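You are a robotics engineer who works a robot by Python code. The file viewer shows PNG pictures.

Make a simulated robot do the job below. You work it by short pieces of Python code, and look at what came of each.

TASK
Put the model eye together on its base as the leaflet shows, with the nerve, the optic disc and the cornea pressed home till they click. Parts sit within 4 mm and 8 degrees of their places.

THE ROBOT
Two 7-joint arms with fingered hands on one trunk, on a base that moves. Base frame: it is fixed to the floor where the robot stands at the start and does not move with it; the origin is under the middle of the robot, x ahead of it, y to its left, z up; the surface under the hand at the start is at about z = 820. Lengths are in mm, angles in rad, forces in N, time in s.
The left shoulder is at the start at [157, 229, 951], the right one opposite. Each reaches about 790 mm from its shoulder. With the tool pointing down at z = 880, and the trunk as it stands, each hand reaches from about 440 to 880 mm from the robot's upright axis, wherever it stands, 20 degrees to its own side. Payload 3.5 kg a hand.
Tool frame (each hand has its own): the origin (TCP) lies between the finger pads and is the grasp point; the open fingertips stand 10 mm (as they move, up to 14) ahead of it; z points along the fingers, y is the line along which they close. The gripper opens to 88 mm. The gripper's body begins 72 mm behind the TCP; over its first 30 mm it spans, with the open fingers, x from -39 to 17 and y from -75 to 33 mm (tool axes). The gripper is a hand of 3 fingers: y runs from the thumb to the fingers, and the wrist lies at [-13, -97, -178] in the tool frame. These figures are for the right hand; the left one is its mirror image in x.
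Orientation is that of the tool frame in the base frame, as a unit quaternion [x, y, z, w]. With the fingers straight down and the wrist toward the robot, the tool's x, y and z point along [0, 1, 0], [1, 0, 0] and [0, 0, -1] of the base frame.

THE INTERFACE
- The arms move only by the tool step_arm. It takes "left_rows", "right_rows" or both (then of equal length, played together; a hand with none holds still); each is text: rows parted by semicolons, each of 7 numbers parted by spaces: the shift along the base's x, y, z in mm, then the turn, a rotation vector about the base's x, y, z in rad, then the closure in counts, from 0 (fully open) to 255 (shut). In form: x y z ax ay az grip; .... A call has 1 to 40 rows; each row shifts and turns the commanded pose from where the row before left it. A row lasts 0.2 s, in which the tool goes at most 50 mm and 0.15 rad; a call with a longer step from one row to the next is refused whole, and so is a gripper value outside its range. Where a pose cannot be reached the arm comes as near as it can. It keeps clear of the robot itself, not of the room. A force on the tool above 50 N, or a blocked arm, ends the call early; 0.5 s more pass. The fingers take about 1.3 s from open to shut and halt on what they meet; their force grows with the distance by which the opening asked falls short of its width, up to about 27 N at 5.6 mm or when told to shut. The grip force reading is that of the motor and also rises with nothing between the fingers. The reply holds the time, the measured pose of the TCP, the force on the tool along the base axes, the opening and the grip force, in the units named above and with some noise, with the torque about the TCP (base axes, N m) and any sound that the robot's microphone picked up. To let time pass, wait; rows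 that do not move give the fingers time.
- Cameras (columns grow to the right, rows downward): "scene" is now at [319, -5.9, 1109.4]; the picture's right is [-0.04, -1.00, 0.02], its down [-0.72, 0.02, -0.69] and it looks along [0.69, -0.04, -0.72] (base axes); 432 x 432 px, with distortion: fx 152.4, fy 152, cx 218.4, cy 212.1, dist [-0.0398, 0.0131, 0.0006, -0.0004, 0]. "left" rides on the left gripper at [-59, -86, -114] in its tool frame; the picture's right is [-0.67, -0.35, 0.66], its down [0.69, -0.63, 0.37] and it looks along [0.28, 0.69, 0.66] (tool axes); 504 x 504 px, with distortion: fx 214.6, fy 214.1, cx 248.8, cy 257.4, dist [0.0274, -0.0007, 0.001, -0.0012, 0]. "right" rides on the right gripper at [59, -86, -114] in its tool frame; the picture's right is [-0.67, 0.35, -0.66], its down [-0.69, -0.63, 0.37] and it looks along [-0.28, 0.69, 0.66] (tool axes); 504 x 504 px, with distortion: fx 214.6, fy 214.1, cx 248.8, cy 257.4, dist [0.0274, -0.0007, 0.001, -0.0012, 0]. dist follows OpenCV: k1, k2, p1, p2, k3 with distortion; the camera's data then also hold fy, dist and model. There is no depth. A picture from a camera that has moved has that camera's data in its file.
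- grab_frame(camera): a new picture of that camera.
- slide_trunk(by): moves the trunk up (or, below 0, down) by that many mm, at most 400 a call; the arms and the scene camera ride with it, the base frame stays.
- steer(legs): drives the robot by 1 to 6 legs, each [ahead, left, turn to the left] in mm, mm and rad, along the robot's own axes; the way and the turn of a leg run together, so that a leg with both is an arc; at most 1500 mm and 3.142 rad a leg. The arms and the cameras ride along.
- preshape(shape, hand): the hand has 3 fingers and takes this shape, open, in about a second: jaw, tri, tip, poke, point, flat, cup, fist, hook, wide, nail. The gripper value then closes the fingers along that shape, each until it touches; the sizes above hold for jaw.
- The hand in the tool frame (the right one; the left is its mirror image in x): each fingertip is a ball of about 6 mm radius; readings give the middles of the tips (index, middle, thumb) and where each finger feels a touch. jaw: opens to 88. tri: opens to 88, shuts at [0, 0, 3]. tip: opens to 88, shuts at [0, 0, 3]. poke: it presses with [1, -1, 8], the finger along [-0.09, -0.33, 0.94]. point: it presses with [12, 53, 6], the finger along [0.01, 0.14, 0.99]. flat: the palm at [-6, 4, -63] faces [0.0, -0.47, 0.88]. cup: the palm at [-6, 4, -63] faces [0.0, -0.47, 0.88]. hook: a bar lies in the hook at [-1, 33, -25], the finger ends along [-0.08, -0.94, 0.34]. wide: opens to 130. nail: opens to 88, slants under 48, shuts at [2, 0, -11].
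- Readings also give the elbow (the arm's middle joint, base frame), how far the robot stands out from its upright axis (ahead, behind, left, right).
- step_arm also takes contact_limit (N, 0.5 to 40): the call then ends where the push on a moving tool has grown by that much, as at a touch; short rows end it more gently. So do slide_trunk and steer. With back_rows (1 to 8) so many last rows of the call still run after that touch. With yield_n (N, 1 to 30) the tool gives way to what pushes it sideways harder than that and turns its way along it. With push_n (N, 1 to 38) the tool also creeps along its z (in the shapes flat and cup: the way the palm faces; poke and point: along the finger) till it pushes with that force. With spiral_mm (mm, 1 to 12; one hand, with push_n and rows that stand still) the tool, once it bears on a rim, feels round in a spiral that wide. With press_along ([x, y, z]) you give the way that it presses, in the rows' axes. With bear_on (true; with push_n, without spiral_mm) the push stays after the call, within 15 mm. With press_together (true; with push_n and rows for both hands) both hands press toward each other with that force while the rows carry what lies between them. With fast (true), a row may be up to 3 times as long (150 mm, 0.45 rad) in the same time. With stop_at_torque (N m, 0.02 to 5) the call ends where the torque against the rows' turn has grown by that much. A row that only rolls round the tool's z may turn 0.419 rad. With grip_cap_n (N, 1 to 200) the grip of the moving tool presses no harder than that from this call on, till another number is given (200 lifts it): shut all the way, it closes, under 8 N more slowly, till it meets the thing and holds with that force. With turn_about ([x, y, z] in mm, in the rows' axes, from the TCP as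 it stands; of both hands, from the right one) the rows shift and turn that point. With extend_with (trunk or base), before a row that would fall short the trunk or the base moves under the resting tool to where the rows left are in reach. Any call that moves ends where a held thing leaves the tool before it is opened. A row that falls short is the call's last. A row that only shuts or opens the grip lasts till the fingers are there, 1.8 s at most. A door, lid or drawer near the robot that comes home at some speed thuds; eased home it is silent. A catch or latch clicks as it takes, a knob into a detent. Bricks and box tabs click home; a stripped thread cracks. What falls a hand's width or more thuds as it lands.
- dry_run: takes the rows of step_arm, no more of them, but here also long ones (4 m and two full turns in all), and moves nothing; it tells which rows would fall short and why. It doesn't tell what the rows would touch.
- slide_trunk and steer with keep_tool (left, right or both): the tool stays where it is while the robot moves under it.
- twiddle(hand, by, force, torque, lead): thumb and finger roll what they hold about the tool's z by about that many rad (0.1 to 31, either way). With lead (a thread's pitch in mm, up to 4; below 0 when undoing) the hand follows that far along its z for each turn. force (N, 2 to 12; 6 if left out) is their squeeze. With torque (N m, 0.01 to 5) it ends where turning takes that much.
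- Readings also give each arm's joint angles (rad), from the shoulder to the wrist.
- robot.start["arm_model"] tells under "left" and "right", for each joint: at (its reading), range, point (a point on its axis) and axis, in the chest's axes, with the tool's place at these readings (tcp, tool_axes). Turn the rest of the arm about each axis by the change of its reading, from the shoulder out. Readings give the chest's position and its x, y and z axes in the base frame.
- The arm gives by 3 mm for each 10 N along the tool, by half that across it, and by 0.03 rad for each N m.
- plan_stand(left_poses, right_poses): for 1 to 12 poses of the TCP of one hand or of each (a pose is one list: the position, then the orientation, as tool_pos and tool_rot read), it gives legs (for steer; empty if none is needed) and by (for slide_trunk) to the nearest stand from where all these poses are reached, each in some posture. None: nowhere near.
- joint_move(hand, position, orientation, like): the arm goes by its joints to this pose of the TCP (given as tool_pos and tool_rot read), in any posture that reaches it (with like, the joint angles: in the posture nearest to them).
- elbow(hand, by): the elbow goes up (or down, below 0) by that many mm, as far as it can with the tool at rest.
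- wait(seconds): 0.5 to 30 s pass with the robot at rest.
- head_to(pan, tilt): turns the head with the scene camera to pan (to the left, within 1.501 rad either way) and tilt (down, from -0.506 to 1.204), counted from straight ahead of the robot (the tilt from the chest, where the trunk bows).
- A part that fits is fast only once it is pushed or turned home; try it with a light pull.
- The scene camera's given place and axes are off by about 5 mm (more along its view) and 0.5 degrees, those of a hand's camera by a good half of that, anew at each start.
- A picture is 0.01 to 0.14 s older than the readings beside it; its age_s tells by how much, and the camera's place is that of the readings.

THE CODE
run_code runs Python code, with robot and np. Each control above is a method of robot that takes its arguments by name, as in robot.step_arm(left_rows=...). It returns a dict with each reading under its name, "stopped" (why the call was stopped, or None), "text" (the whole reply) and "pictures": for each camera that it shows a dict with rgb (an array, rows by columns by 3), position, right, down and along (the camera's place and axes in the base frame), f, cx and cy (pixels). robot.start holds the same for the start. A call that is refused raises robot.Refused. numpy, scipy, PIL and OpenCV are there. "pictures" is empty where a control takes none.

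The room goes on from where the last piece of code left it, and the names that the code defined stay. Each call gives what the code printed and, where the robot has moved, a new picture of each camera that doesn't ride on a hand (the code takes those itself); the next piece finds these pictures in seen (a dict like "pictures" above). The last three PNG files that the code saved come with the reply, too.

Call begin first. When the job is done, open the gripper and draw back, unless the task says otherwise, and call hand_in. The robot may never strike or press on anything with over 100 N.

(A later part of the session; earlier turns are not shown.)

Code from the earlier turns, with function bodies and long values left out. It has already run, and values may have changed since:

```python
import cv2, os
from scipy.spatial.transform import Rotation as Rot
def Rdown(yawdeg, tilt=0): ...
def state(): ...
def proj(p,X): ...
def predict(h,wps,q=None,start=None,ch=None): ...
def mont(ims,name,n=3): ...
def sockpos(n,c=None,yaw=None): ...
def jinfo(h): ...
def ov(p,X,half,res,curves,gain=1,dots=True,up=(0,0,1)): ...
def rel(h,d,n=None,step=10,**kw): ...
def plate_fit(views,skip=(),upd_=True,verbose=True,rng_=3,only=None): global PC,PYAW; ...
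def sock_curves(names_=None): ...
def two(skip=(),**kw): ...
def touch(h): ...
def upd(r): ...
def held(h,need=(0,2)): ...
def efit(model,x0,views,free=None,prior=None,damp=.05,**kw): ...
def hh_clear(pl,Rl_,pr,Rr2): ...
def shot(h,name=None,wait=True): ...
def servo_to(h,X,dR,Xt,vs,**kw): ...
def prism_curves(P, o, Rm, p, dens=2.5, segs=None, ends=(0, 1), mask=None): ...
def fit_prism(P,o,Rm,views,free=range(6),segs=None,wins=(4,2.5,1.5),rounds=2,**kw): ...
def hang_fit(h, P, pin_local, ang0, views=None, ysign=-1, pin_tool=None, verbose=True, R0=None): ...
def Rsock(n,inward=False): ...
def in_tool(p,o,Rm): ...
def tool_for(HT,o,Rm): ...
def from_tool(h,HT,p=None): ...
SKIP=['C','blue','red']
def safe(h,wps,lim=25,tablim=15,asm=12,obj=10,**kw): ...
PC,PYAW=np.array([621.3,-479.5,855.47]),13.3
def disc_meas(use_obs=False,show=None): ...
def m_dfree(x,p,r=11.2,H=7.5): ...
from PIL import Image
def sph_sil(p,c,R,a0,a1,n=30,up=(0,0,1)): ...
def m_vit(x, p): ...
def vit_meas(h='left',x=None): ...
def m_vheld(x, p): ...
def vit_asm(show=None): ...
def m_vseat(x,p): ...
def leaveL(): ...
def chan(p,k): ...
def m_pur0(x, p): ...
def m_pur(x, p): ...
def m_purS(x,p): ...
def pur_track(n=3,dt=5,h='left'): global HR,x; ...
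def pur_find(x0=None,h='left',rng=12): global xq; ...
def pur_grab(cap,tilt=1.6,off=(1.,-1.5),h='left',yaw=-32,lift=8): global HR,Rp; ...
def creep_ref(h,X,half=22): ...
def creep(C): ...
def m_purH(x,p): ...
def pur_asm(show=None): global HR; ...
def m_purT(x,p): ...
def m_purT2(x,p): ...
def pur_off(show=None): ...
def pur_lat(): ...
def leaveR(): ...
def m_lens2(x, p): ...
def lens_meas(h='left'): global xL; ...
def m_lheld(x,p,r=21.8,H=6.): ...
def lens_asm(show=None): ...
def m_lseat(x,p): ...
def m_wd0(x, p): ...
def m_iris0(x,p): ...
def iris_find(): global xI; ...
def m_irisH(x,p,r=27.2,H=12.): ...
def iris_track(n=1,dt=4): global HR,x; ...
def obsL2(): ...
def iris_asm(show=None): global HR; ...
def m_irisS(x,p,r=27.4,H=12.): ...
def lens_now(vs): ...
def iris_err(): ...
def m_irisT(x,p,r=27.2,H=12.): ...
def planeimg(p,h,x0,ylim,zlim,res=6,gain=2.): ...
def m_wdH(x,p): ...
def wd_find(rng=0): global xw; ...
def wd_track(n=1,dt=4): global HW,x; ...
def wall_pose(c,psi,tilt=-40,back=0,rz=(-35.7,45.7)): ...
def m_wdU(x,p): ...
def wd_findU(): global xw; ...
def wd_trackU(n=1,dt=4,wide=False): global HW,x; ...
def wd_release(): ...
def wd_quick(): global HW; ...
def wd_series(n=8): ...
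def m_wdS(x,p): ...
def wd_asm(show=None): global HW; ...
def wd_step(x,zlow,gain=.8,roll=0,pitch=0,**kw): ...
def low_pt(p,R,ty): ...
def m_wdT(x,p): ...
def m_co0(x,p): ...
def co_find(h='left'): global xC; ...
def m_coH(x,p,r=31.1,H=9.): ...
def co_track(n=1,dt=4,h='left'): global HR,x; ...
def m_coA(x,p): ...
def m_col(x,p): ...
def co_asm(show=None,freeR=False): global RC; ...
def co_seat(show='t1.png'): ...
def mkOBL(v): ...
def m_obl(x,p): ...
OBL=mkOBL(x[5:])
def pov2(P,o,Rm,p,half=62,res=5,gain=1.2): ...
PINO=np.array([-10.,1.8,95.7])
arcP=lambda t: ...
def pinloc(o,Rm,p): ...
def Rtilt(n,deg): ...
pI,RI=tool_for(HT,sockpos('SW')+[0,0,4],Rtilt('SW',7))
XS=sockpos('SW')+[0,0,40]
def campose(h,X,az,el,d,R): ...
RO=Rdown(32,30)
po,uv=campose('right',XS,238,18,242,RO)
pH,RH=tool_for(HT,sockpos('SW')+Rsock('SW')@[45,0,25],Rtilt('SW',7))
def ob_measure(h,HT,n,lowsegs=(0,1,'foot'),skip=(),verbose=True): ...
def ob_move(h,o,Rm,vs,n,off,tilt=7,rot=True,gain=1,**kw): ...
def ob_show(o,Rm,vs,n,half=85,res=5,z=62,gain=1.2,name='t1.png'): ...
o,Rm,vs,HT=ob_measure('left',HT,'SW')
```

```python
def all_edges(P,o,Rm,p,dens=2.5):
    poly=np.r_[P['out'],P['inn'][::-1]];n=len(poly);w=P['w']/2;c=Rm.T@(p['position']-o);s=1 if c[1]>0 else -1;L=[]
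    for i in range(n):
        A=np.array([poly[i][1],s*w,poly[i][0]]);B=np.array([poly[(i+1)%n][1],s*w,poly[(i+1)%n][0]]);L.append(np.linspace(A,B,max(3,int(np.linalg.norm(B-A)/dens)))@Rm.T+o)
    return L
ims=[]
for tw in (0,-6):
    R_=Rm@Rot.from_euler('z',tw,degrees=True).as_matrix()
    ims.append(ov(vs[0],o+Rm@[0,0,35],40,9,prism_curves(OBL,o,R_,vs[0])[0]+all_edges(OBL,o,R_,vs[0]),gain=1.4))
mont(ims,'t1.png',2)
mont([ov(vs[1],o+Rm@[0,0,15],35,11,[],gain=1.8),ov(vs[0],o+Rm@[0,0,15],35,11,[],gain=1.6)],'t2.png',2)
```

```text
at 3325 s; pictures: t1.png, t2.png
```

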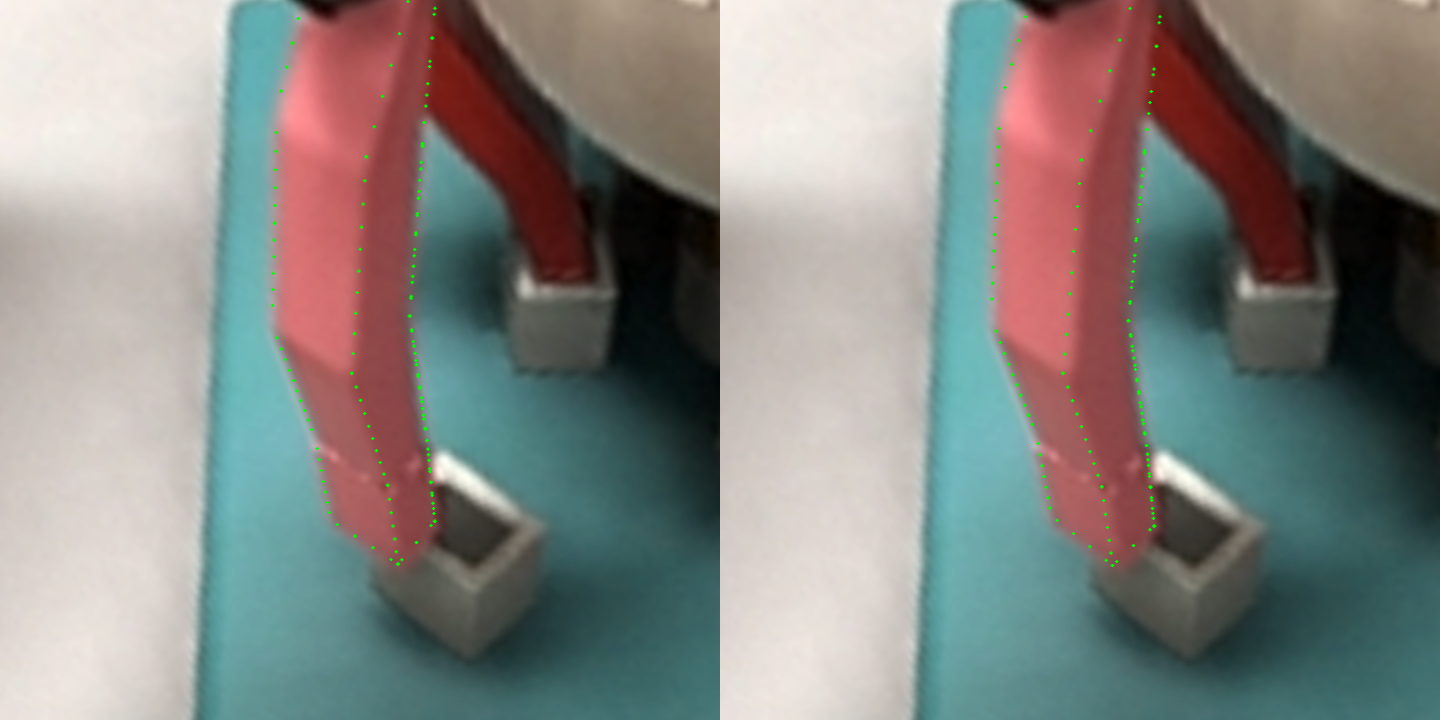

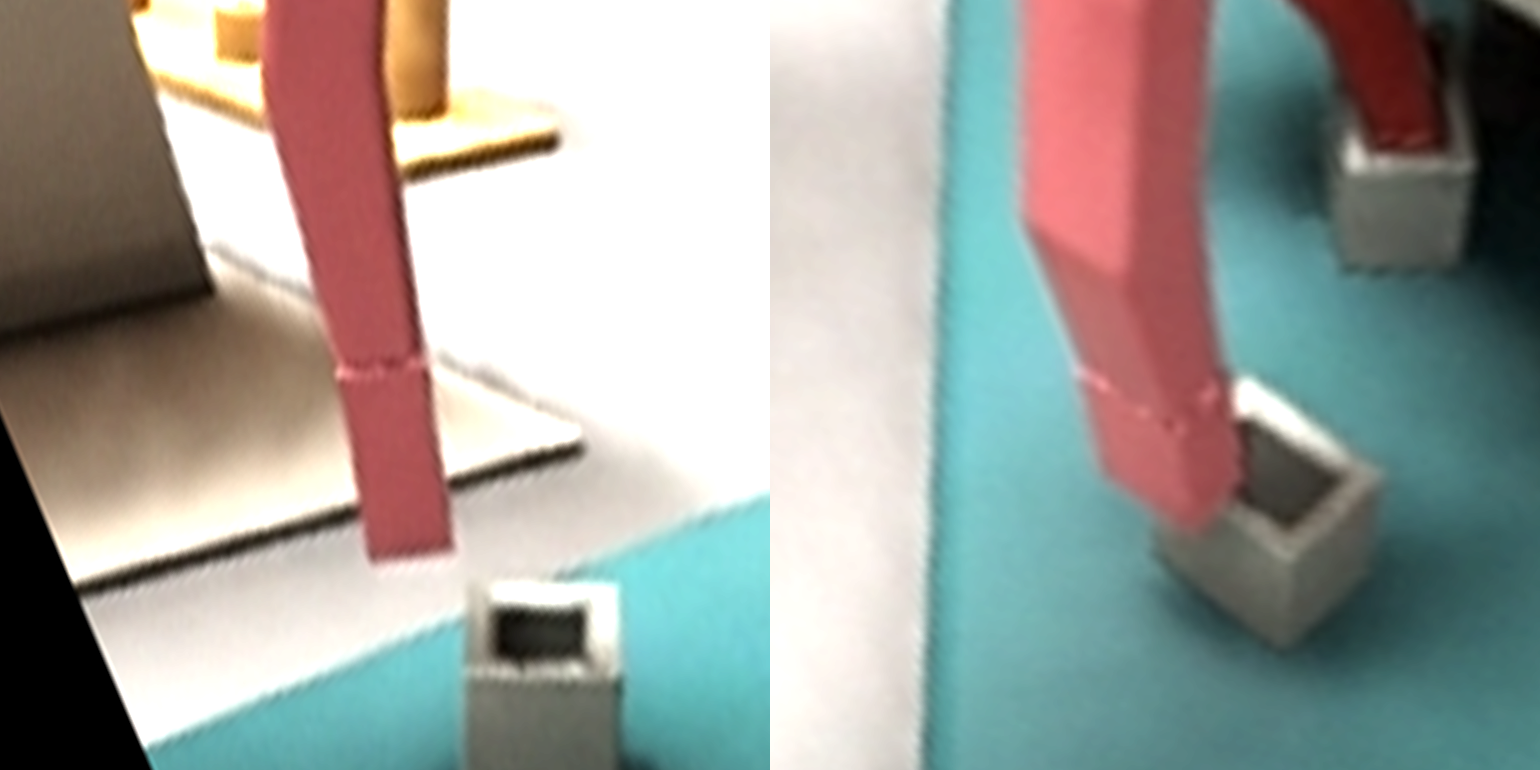

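```python
ob_move('left',o,Rm,vs,'SW',[24,0,7],contact_limit=2);touch('left')
PC=np.r_[622.2,-477.1,PC[2]];PYAW=13.3
state();raw=[shot('left',wait=False),shot('right',wait=False)]
vs=plate_fit(raw,skip=tuple(SKIP)+('N','S','E','W'),upd_=True);print(PC,PYAW)
def getcorr(r,v):
    A=np.c_[r['right'],r['down'],r['along']];B=np.c_[v['right'],v['down'],v['along']];return v['position']-r['position'],Rot.from_matrix(B@np.linalg.inv(A)).as_rotvec()
CORR=[np.r_[getcorr(r,v)] for r,v in zip(raw,vs)];print(CORR)
def box_curves(n):
    Rs=Rsock(n);c=sockpos(n);L=[]
    for (a,b) in ((4.5,6),(7.1,8.6)):
        Q=np.array([[a,b,0],[-a,b,0],[-a,-b,0],[a,-b,0],[a,b,0]]);L+=[np.linspace(Q[i],Q[i+1],8)@Rs.T+c for i in range(4)]
    return L
o,Rm=from_tool('left',HT,vs[0]);o,Rm,_=hang_fit('left',OBL,PINO,0,views=vs,R0=Rm)
print(Rsock('SW').T@(o-sockpos('SW')),np.degrees(Rot.from_matrix(Rsock('SW').T@Rm).as_rotvec()))
mont([ov(p,sockpos('SW')+Rsock('SW')@[10,0,8],30,13,prism_curves(OBL,o,Rm,p)[0]+box_curves('SW'),gain=1.3) for p in vs],'t1.png',2)
```

```text
open 0.0 gf 6.0 F [-0.1, 0.6, 0.0] tips [[-1.3, 4.9, 4.5], [6.8, -2.2, -48.2], [-0.1, -8.9, 2.9]] touch [[-0.7, 0.8, 2.9], None, [-1.6, -2.5, 3.4]]
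plate [ 621.82 -477.67   13.4 ] n [1, 1] med res 0.02 bad []
[ 621.82  -477.668  855.47 ] 13.396536010758322
[array([ 0.333, -0.102,  0.281, -0.   , -0.001, -0.   ]), array([-0.259,  0.197,  0.059,  0.   ,  0.   ,  0.001])]
score 32.9 foot dir in tool: about y -10.3, toward y -5.5 pinch local [-9.036  1.12  96.86 ] foot [ 536.342 -426.066  864.784]
[24.143  0.845  7.164] [ 0.981  6.524 -5.042]
at 3326 s; pictures: scene, t1.png
```

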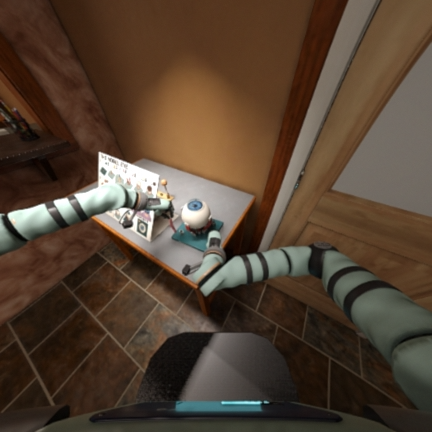

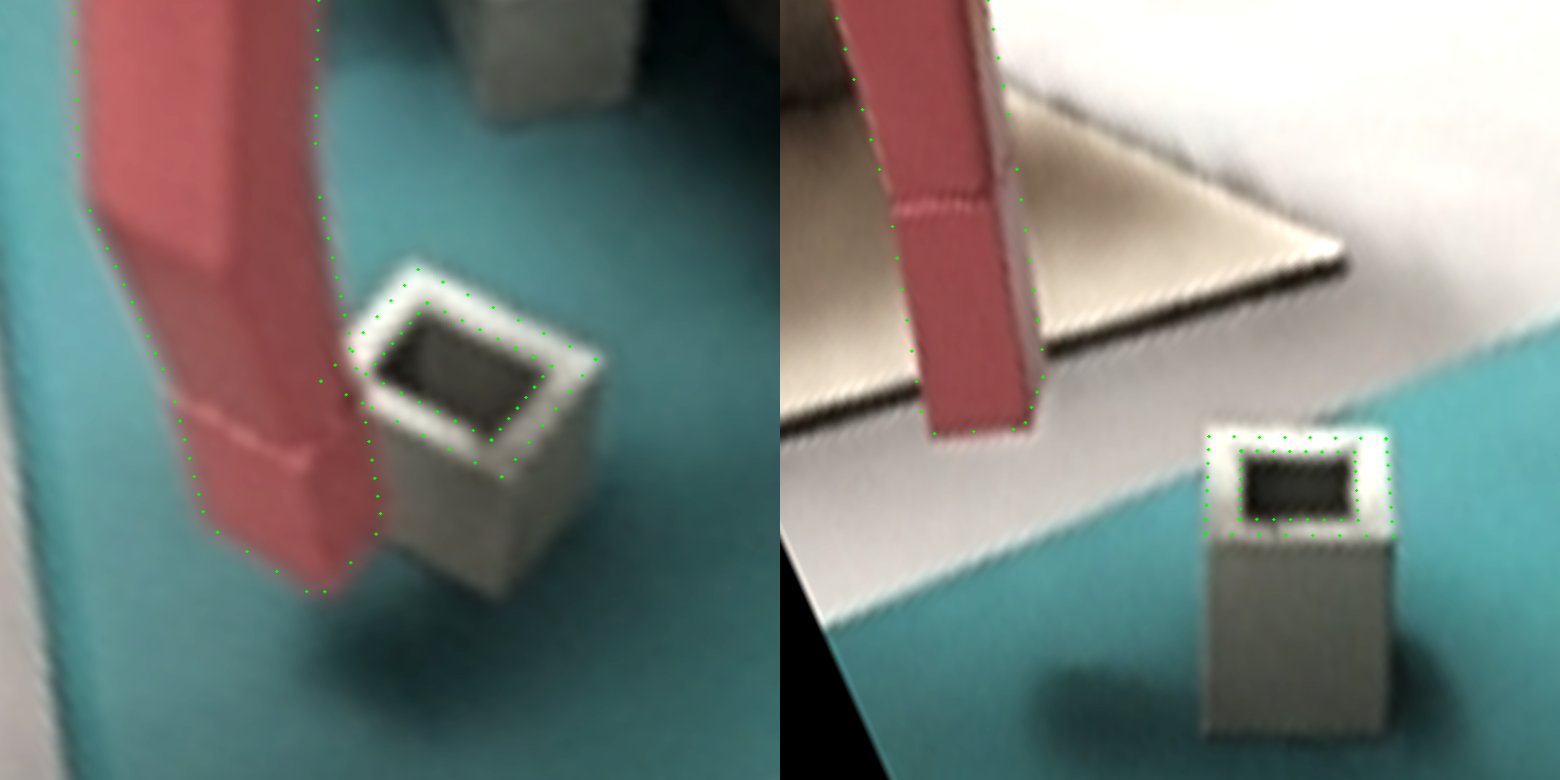

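```python
def appcorr(p,c):
    q=dict(p);q['position']=np.array(p['position'])+c[:3];R_=Rot.from_rotvec(c[3:])
    for k in('right','down','along'): q[k]=R_.apply(np.array(p[k],float))
    return q
def twoF():
    state();return [appcorr(shot(h,wait=False),c) for h,c in zip(('left','right'),CORR)]
def ob_measure(h,HT,n,lowsegs=(0,1,'foot'),verbose=True,segs=None):
    vs=twoF();pv=vs[0 if h=='left' else 1]
    o,Rm=from_tool(h,HT,pv)
    o,Rm=fit_prism(OBL,o,Rm,vs,free=[0,1,2,3,4],segs=segs,wins=(4,2.5,1.5),rounds=2,verbose=False)
    o2_,_=fit_prism(OBL,o,Rm,vs,free=[0,1,2],segs=lowsegs,wins=(2,1.5),rounds=1,verbose=False)
    Rs=Rsock(n);e=Rs.T@(o2_-sockpos(n));rv=np.degrees(Rot.from_matrix(Rs.T@Rm).as_rotvec())
    if verbose: print('foot (r,t,z)',e.round(2),'whole diff',(Rs.T@(o-o2_)).round(1),'rot (r,t,z)',rv.round(1),'pin',pinloc(o,Rm,pv))
    return o2_,Rm,vs,in_tool(pv,o,Rm)
def ob_zoom(o,Rm,vs,n,name='t2.png'): mont([ov(p,sockpos(n)+[0,0,4],26,14,prism_curves(OBL,o,Rm,p)[0]+box_curves(n),gain=1.3) for p in vs],name,2)
Rm=Rm@Rot.from_euler('z',2.2,degrees=True).as_matrix();HT=in_tool(vs[0],o,Rm)
ob_move('left',o,Rm,vs,'SW',[1.5,0,5],contact_limit=2,step=3);touch('left')
o,Rm,vs,HT=ob_measure('left',HT,'SW');ob_show(o,Rm,vs,'SW');ob_zoom(o,Rm,vs,'SW')
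```

```text
open 0.0 gf 5.0 F [-0.5, 0.1, 0.4] tips [[-1.3, 4.9, 4.5], [6.8, -2.2, -48.2], [1.0, -7.7, 1.8]] touch [[-1.3, 0.9, 3.0], None, [-0.3, -3.2, 2.8]]
foot (r,t,z) [ 7.28 -3.61  5.38] whole diff [-0.  -0.1 -0.3] rot (r,t,z) [-1.3  3.9 -0.4] pin [-8.2  2.3 95. ]
at 3329 s; pictures: scene, t1.png, t2.png
```

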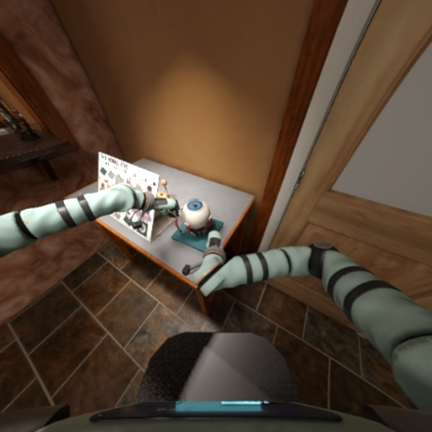

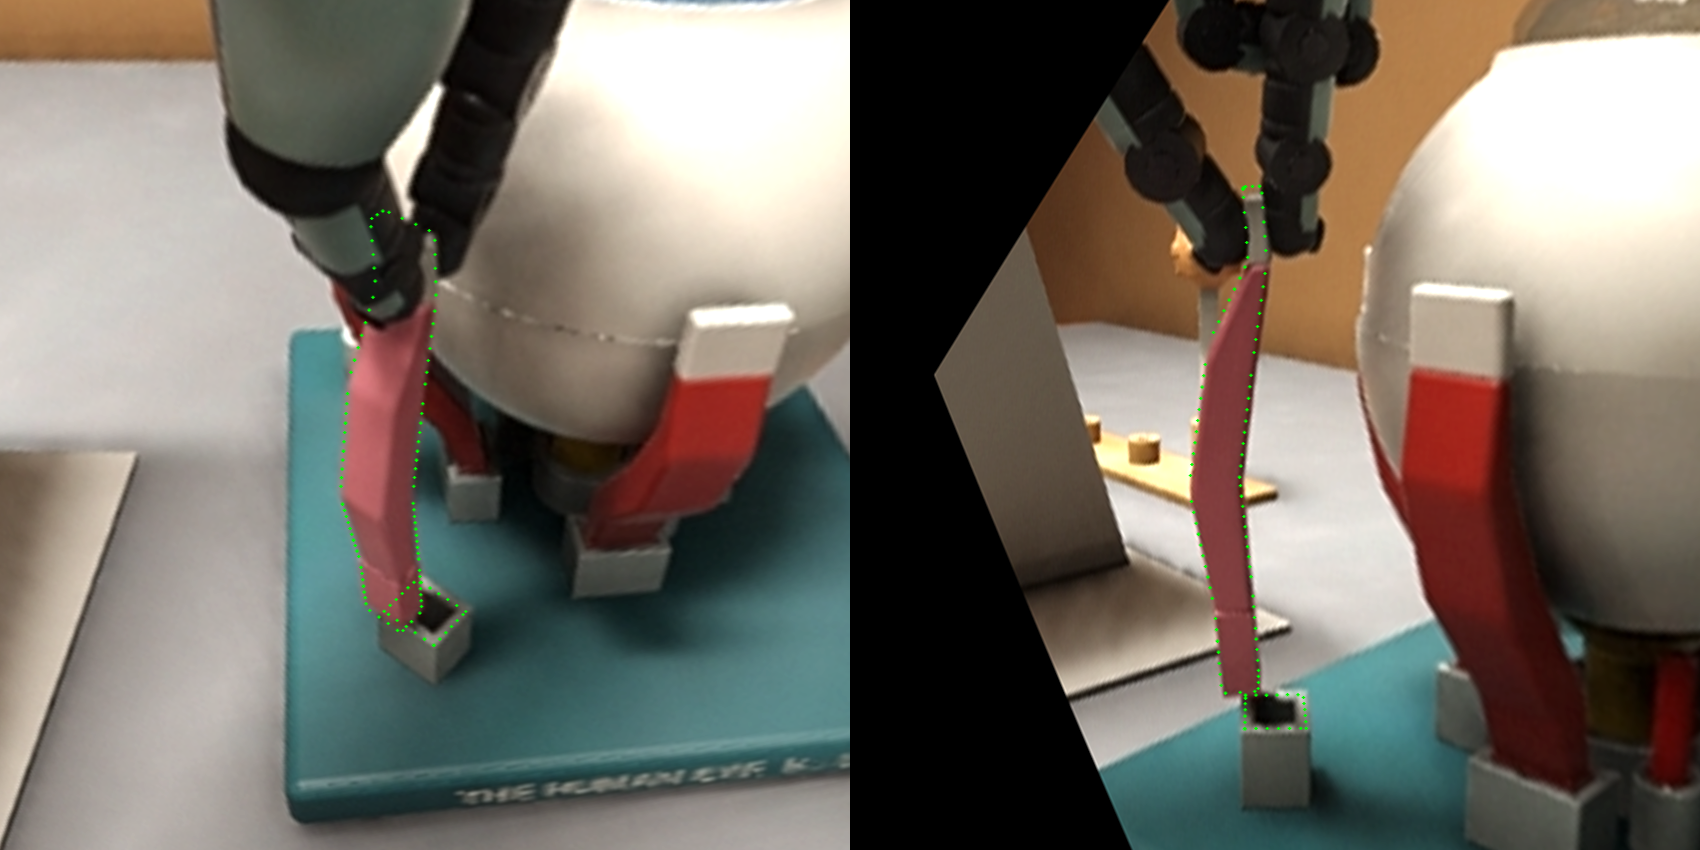

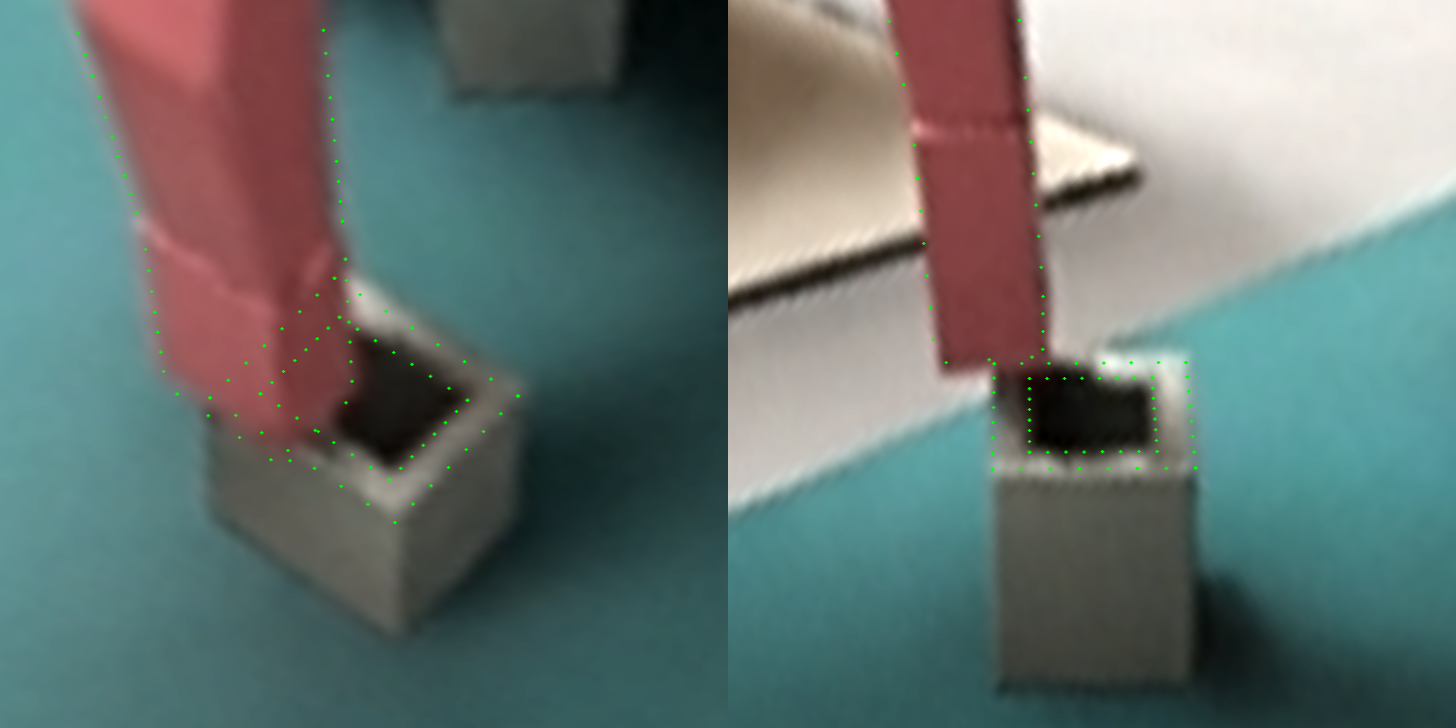

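```python
def box_edges(n,p):
    Rs=Rsock(n);c=sockpos(n);cam=Rs.T@(p['position']-c);L=[]
    sq=lambda a,b,z:np.array([[a,b,z],[-a,b,z],[-a,-b,z],[a,-b,z]],float)
    nr=[np.array(v) for v in ([0,1],[-1,0],[0,-1],[1,0])];a,b=7.25,8.75
    vis=[nr[i]@cam[:2]>(b if i%2==0 else a) for i in range(4)]
    T,B,I=sq(a,b,0),sq(a,b,-18),sq(4.3,5.8,0)
    def add(A,B_,k,sg): m=max(3,int(np.linalg.norm(B_-A)/1.2));L.append((np.linspace(A+(B_-A)*.15,B_-(B_-A)*.15,m)@Rs.T+c,k,sg))
    for i in range(4):
        j=(i+1)%4;add(I[i],I[j],'lum',-1)
        if vis[i]: add(B[i],B[j],'red',1)
        else: add(T[i],T[j],'red',1)
        if vis[i]!=vis[j]:
            if vis[j]: add(T[j],B[j],'red',1)
            else: add(B[j],T[j],'red',1)
    return L
def box_corr(p,n,verbose=False):
    f=p['rgb'].astype(np.float32);pink=((f[...,0]-f[...,1])>.22*f[...,0]+4).astype(np.uint8);pink=cv2.dilate(pink,cv2.getStructuringElement(cv2.MORPH_ELLIPSE,(5,5)))
    E=[]
    for pts,k,sg in box_edges(n,p):
        uv=np.clip(np.round(proj(p,pts)).astype(int),0,503);ok=pink[uv[:,1],uv[:,0]]==0
        if ok.sum()>=3: E.append((pts[ok],k,sg))
    d=sockpos(n)-p['position'];d/=np.linalg.norm(d);u=np.cross(d,[0,0,1]);u/=np.linalg.norm(u);v=np.cross(u,d)
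    x=efit(lambda x,p_:[(pts+x[0]*u+x[1]*v,k,sg) for pts,k,sg in E],[0,0],[p],wins=(2.5,1.5,1.2),gmin=2,verbose=verbose)
    q=dict(p);q['position']=p['position']-x[0]*u-x[1]*v;q['_E']=E;q['_x']=x;return q
def twoF(n=None):
    state();vs=[appcorr(shot(h,wait=False),c) for h,c in zip(('left','right'),CORR)]
    return [box_corr(p,n or CURS) for p in vs]
CURS='SW'
upd(robot.wait(seconds=.5));touch('left')
o,Rm,vs,HT=ob_measure('left',HT,'SW');print([p['_x'] for p in vs])
mont([ov(p,sockpos('SW')+[0,0,0],26,14,prism_curves(OBL,o,Rm,p)[0]+p['_E'],gain=1.3) for p in vs],'t2.png',2)
```

```text
open 0.0 gf 4.0 F [-0.1, -0.4, 0.1] tips [[-1.3, 4.9, 4.5], [6.8, -2.2, -48.2], [1.0, -7.7, 1.8]] touch [[-1.6, 0.8, 2.4], None, [-0.5, -2.7, 2.6]]
foot (r,t,z) [ 8.44 -2.54  4.34] whole diff [0.  0.1 0.3] rot (r,t,z) [-0.8  3.3 -0.4] pin [-7.8  2.2 94.9]
[array([0.159, 1.039]), array([-0.028, -0.135])]
at 3330 s; pictures: scene, t2.png
```

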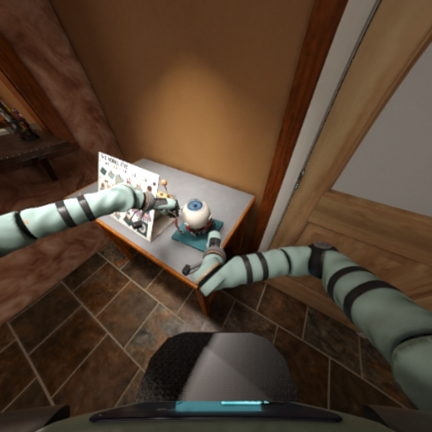

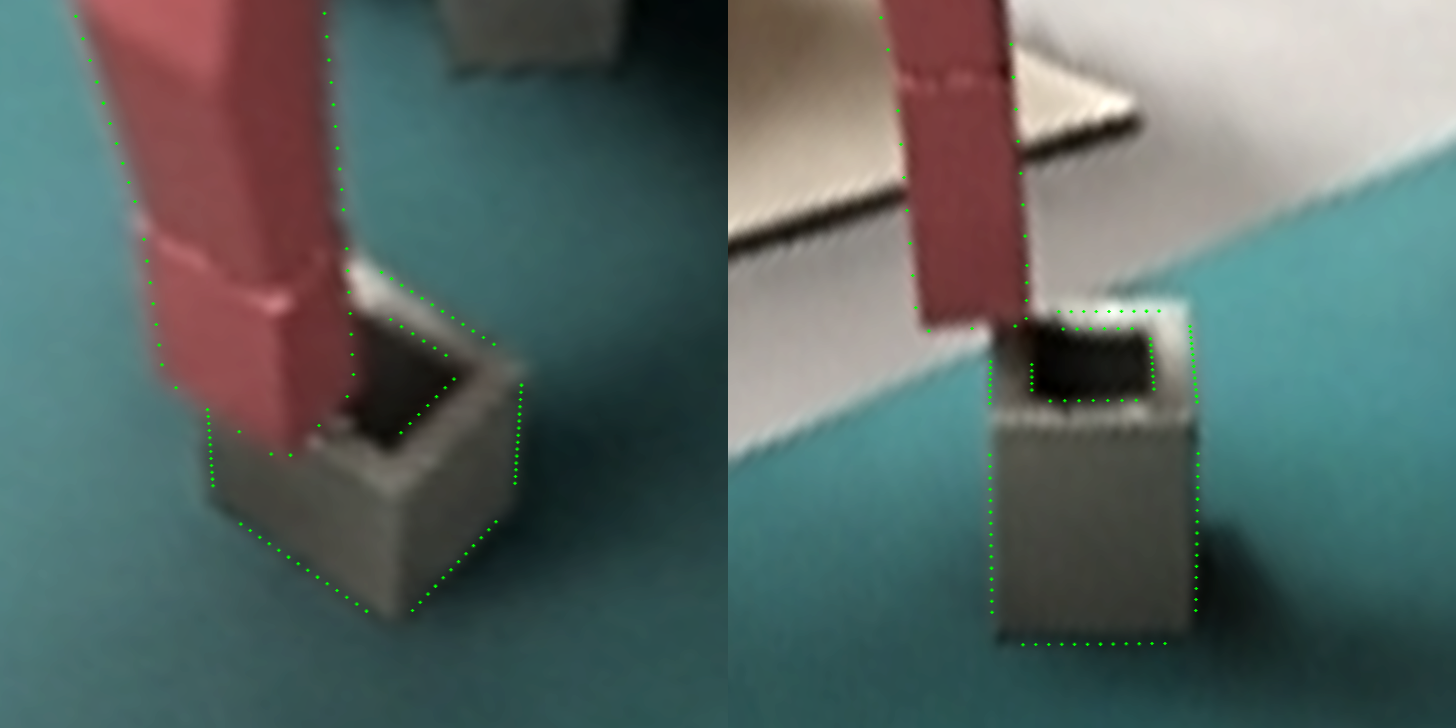

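```python
for i in range(2):
    upd(robot.wait(seconds=1.5));o,Rm,vs,HT=ob_measure('left',HT,'SW');touch('left')
print(HT)
```

```text
foot (r,t,z) [ 8.5  -2.85  4.26] whole diff [0.1 0.1 0.4] rot (r,t,z) [-0.7  3.3 -0.3] pin [-7.7  2.3 95. ]
   open 0.0 gf 5.0 F [0.5, 1.0, 0.9] tips [[-1.3, 4.9, 4.5], [6.8, -2.2, -48.2], [1.0, -7.7, 1.8]] touch [[-1.2, 0.8, 2.5], None, [-0.9, -3.1, 2.7]]
foot (r,t,z) [ 8.51 -2.75  4.28] whole diff [0.1 0.1 0.3] rot (r,t,z) [-0.8  3.3 -0.4] pin [-7.8  2.2 95. ]
   open 0.0 gf 5.0 F [-0.2, -0.3, 0.0] tips [[-1.3, 4.9, 4.5], [6.8, -2.2, -48.2], [1.0, -7.7, 1.8]] touch [[-0.6, 0.7, 2.8], None, [-0.9, -3.3, 3.4]]
(array([-13.441, -24.234,  95.28 ]), array([[ 0.087, -0.983,  0.163],
       [-0.985, -0.06 ,  0.161],
       [-0.149, -0.175, -0.973]]))
at 3334 s; pictures: scene
```

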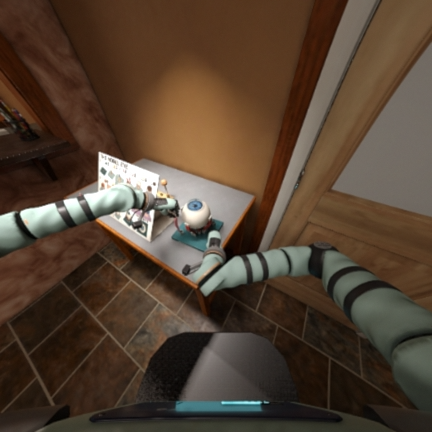

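```python
ob_move('left',o,Rm,vs,'SW',[0.8,0,5],contact_limit=2,step=2);touch('left')
o,Rm,vs,HT=ob_measure('left',HT,'SW')
for i in range(4):
    e=Rsock('SW').T@(o-sockpos('SW'))
    if abs(e[0])<.6 and abs(e[1])<.6: break
    ob_move('left',o,Rm,vs,'SW',[0,0,3.5],rot=False,gain=.85,contact_limit=2,step=1.5)
    o,Rm,vs,HT=ob_measure('left',HT,'SW')
touch('left');ob_show(o,Rm,vs,'SW');ob_zoom(o,Rm,vs,'SW')
```

```text
open 0.0 gf 4.7 F [-0.5, -0.5, -0.1] tips [[-1.3, 4.9, 4.5], [6.8, -2.2, -48.2], [1.0, -7.7, 1.8]] touch [[-0.4, 0.7, 3.0], None, [-0.9, -3.2, 3.3]]
foot (r,t,z) [2.21 2.08 5.59] whole diff [0.1 0.1 0.3] rot (r,t,z) [0.  6.5 0.2] pin [-9.3  0.5 95.5]
foot (r,t,z) [-0.46 -0.39  3.33] whole diff [0.1 0.1 0.3] rot (r,t,z) [-0.2  6.5  0.1] pin [-10.3   0.5  95.7]
   open 0.0 gf 5.4 F [1.1, -0.4, 0.0] tips [[-1.3, 4.9, 4.5], [6.8, -2.2, -48.2], [1.0, -7.7, 1.8]] touch [[-1.1, 0.7, 3.1], None, [-1.4, -2.9, 2.7]]
at 3337 s; pictures: scene, t1.png, t2.png
```

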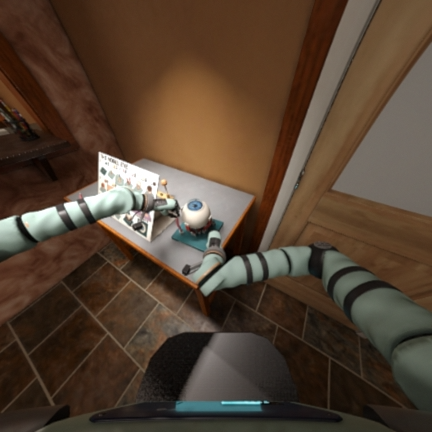

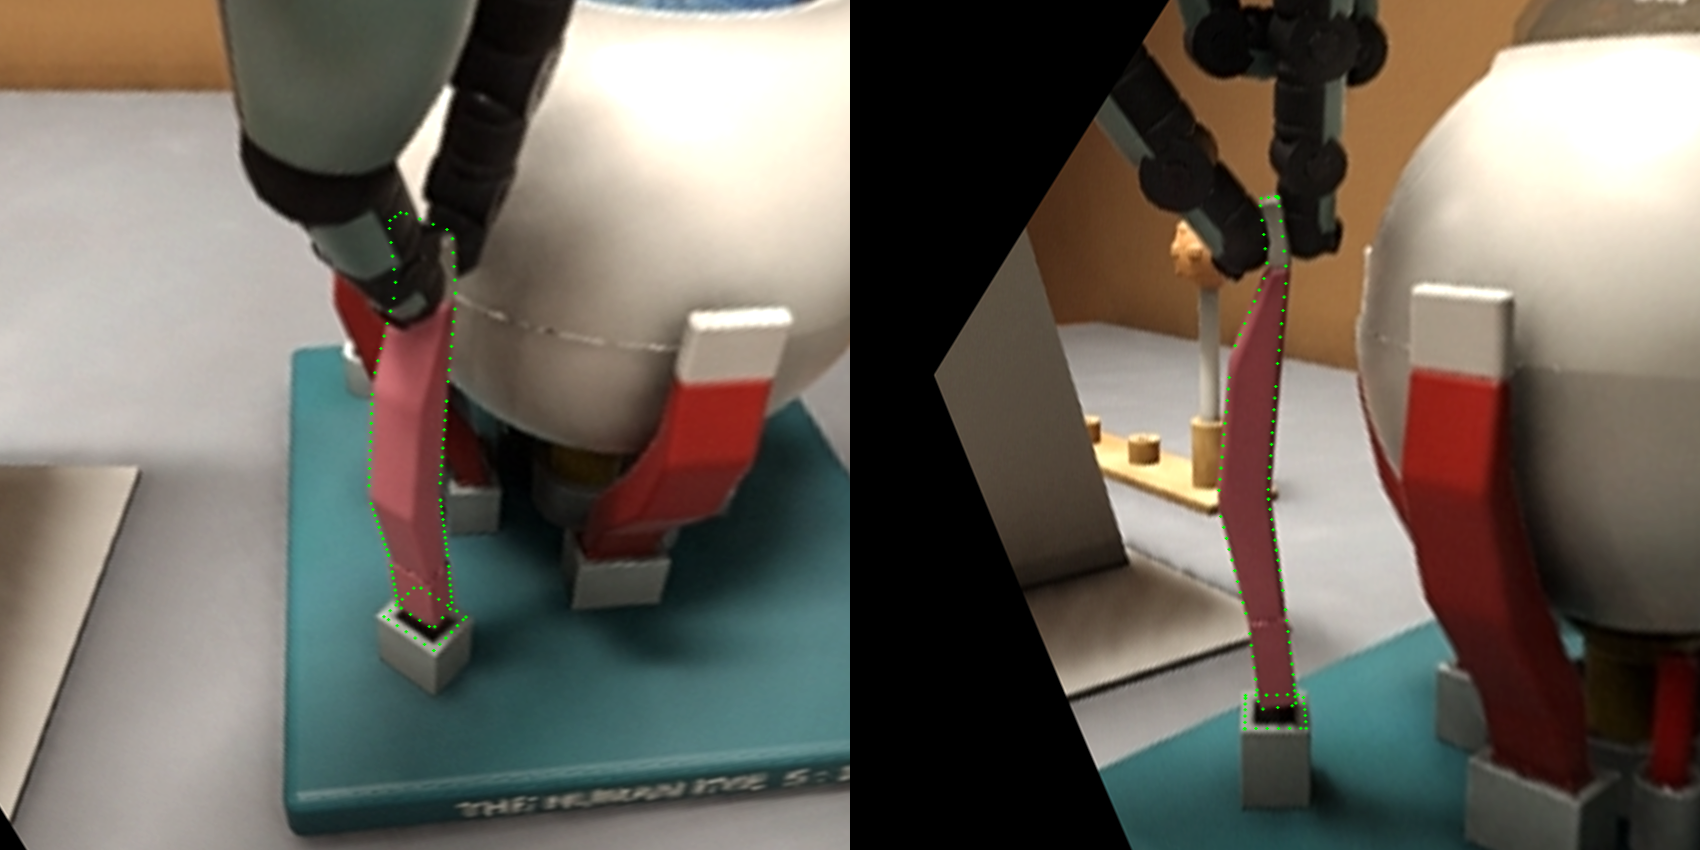

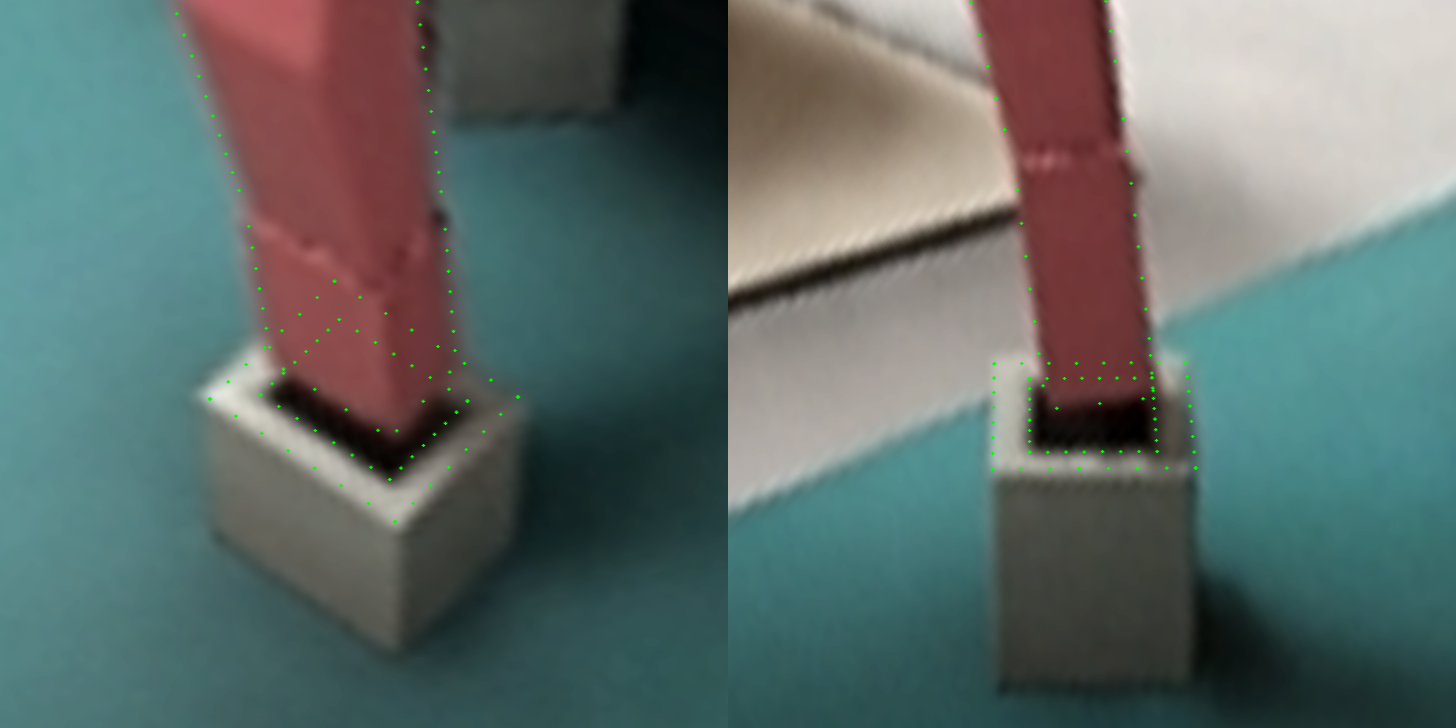

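```python
r=rel('left',Rsock('SW')@[.4,.2,-7.5],step=1,contact_limit=2);touch('left')
o,Rm,vs,HT=ob_measure('left',HT,'SW',lowsegs=(1,2),segs=(1,2,3,4,'tip'));ob_show(o,Rm,vs,'SW');ob_zoom(o,Rm,vs,'SW')
```

```text
open 0.0 gf 5.4 F [-1.0, 0.5, 0.4] tips [[-2.1, 4.9, 3.6], [6.8, -2.2, -48.2], [1.0, -7.7, 1.8]] touch [[-1.7, 0.8, 2.8], None, [-1.1, -2.7, 2.9]]
foot (r,t,z) [ 0.5   0.16 -2.34] whole diff [-0.1 -0.1 -0.7] rot (r,t,z) [-0.2  6.3  0.1] pin [-9.8  0.6 95.9]
at 3339 s; pictures: scene, t1.png, t2.png
```

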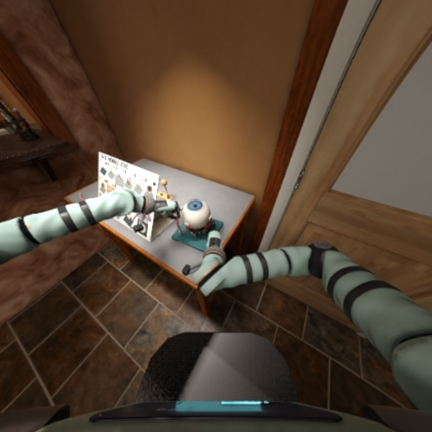

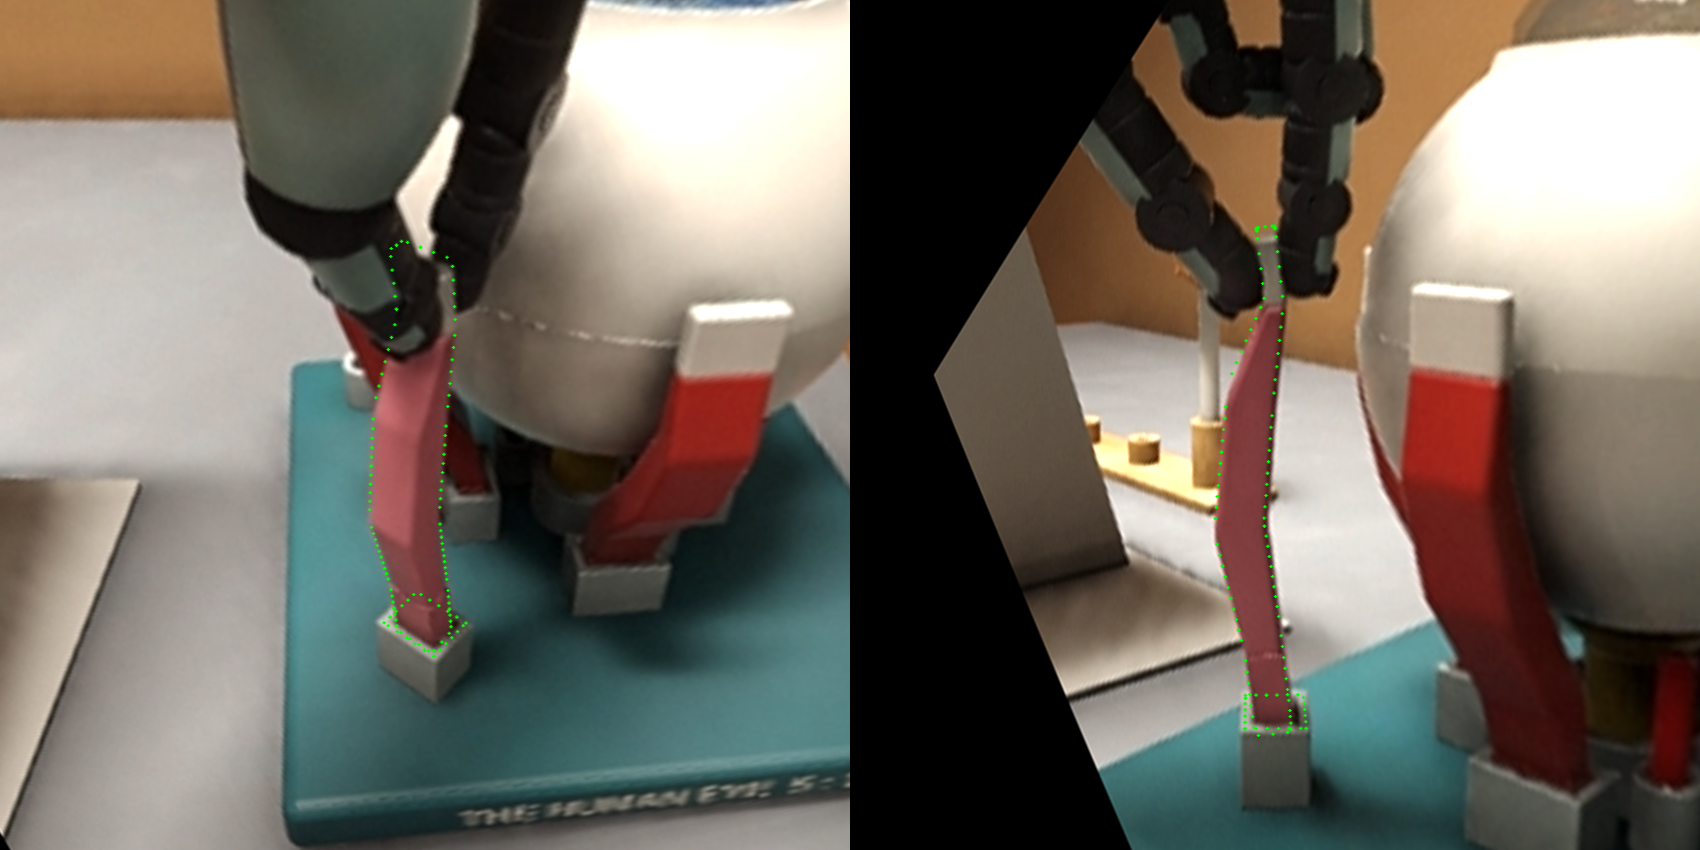

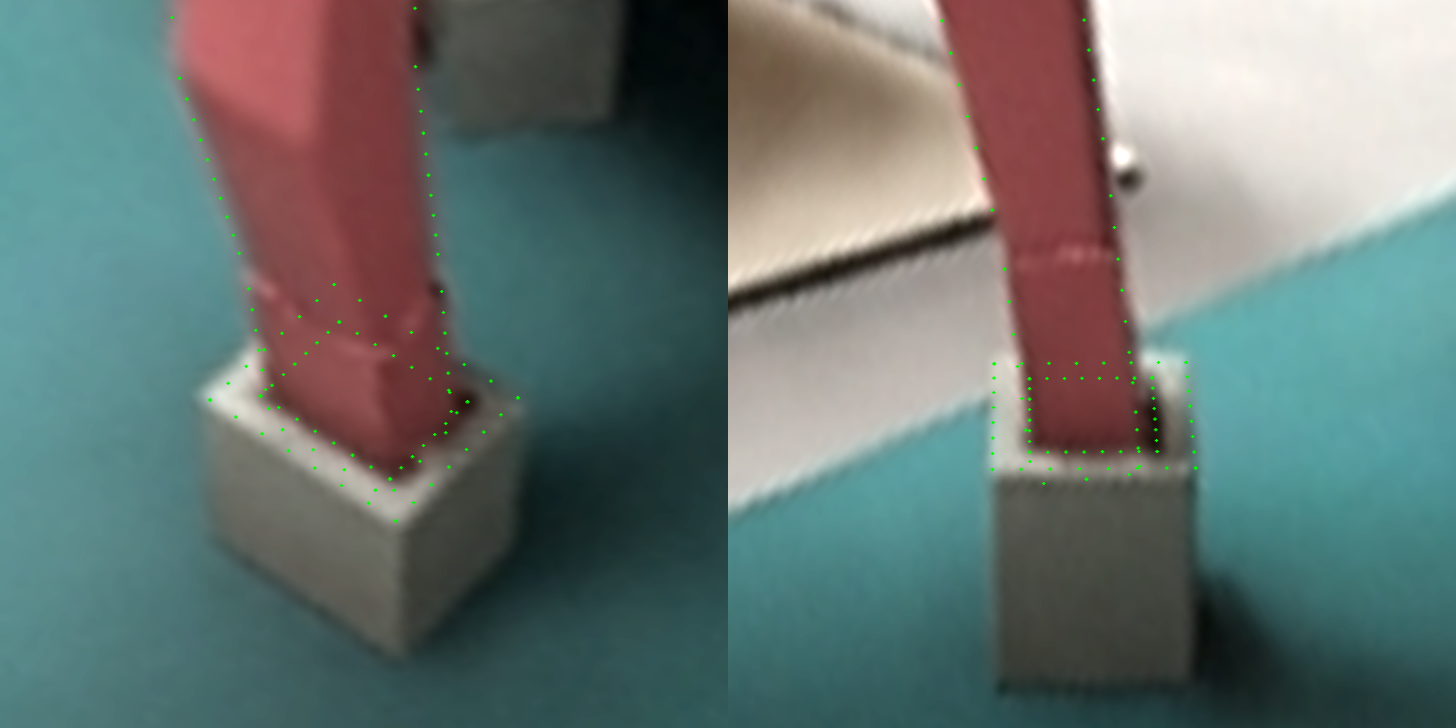

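```python
r=rel('left',Rsock('SW')@[-.6,0,-9],step=1,contact_limit=2);touch('left')
o,Rm,vs,HT=ob_measure('left',HT,'SW',lowsegs=(1,2),segs=(1,2,3,4,'tip'));ob_show(o,Rm,vs,'SW');ob_zoom(o,Rm,vs,'SW')
```

```text
STOPPED: stopped in row 5 (left hand): the force on the tool changed by as much as was asked; the commanded pose now lies on the row's line, as far along as the tool got
   open 0.0 gf 4.3 F [0.3, -0.2, 1.8] tips [[-0.9, 4.8, 4.5], [6.8, -2.2, -48.2], [-1.7, -8.0, 2.4]] touch [[-0.9, 0.6, 3.1], None, [-0.3, -2.9, 3.0]]
foot (r,t,z) [ 0.48  0.19 -4.78] whole diff [-0.1 -0.1 -0.6] rot (r,t,z) [0.4 6.3 0.3] pin [-8.6  1.3 92.7]
at 3342 s; pictures: scene, t1.png, t2.png
```

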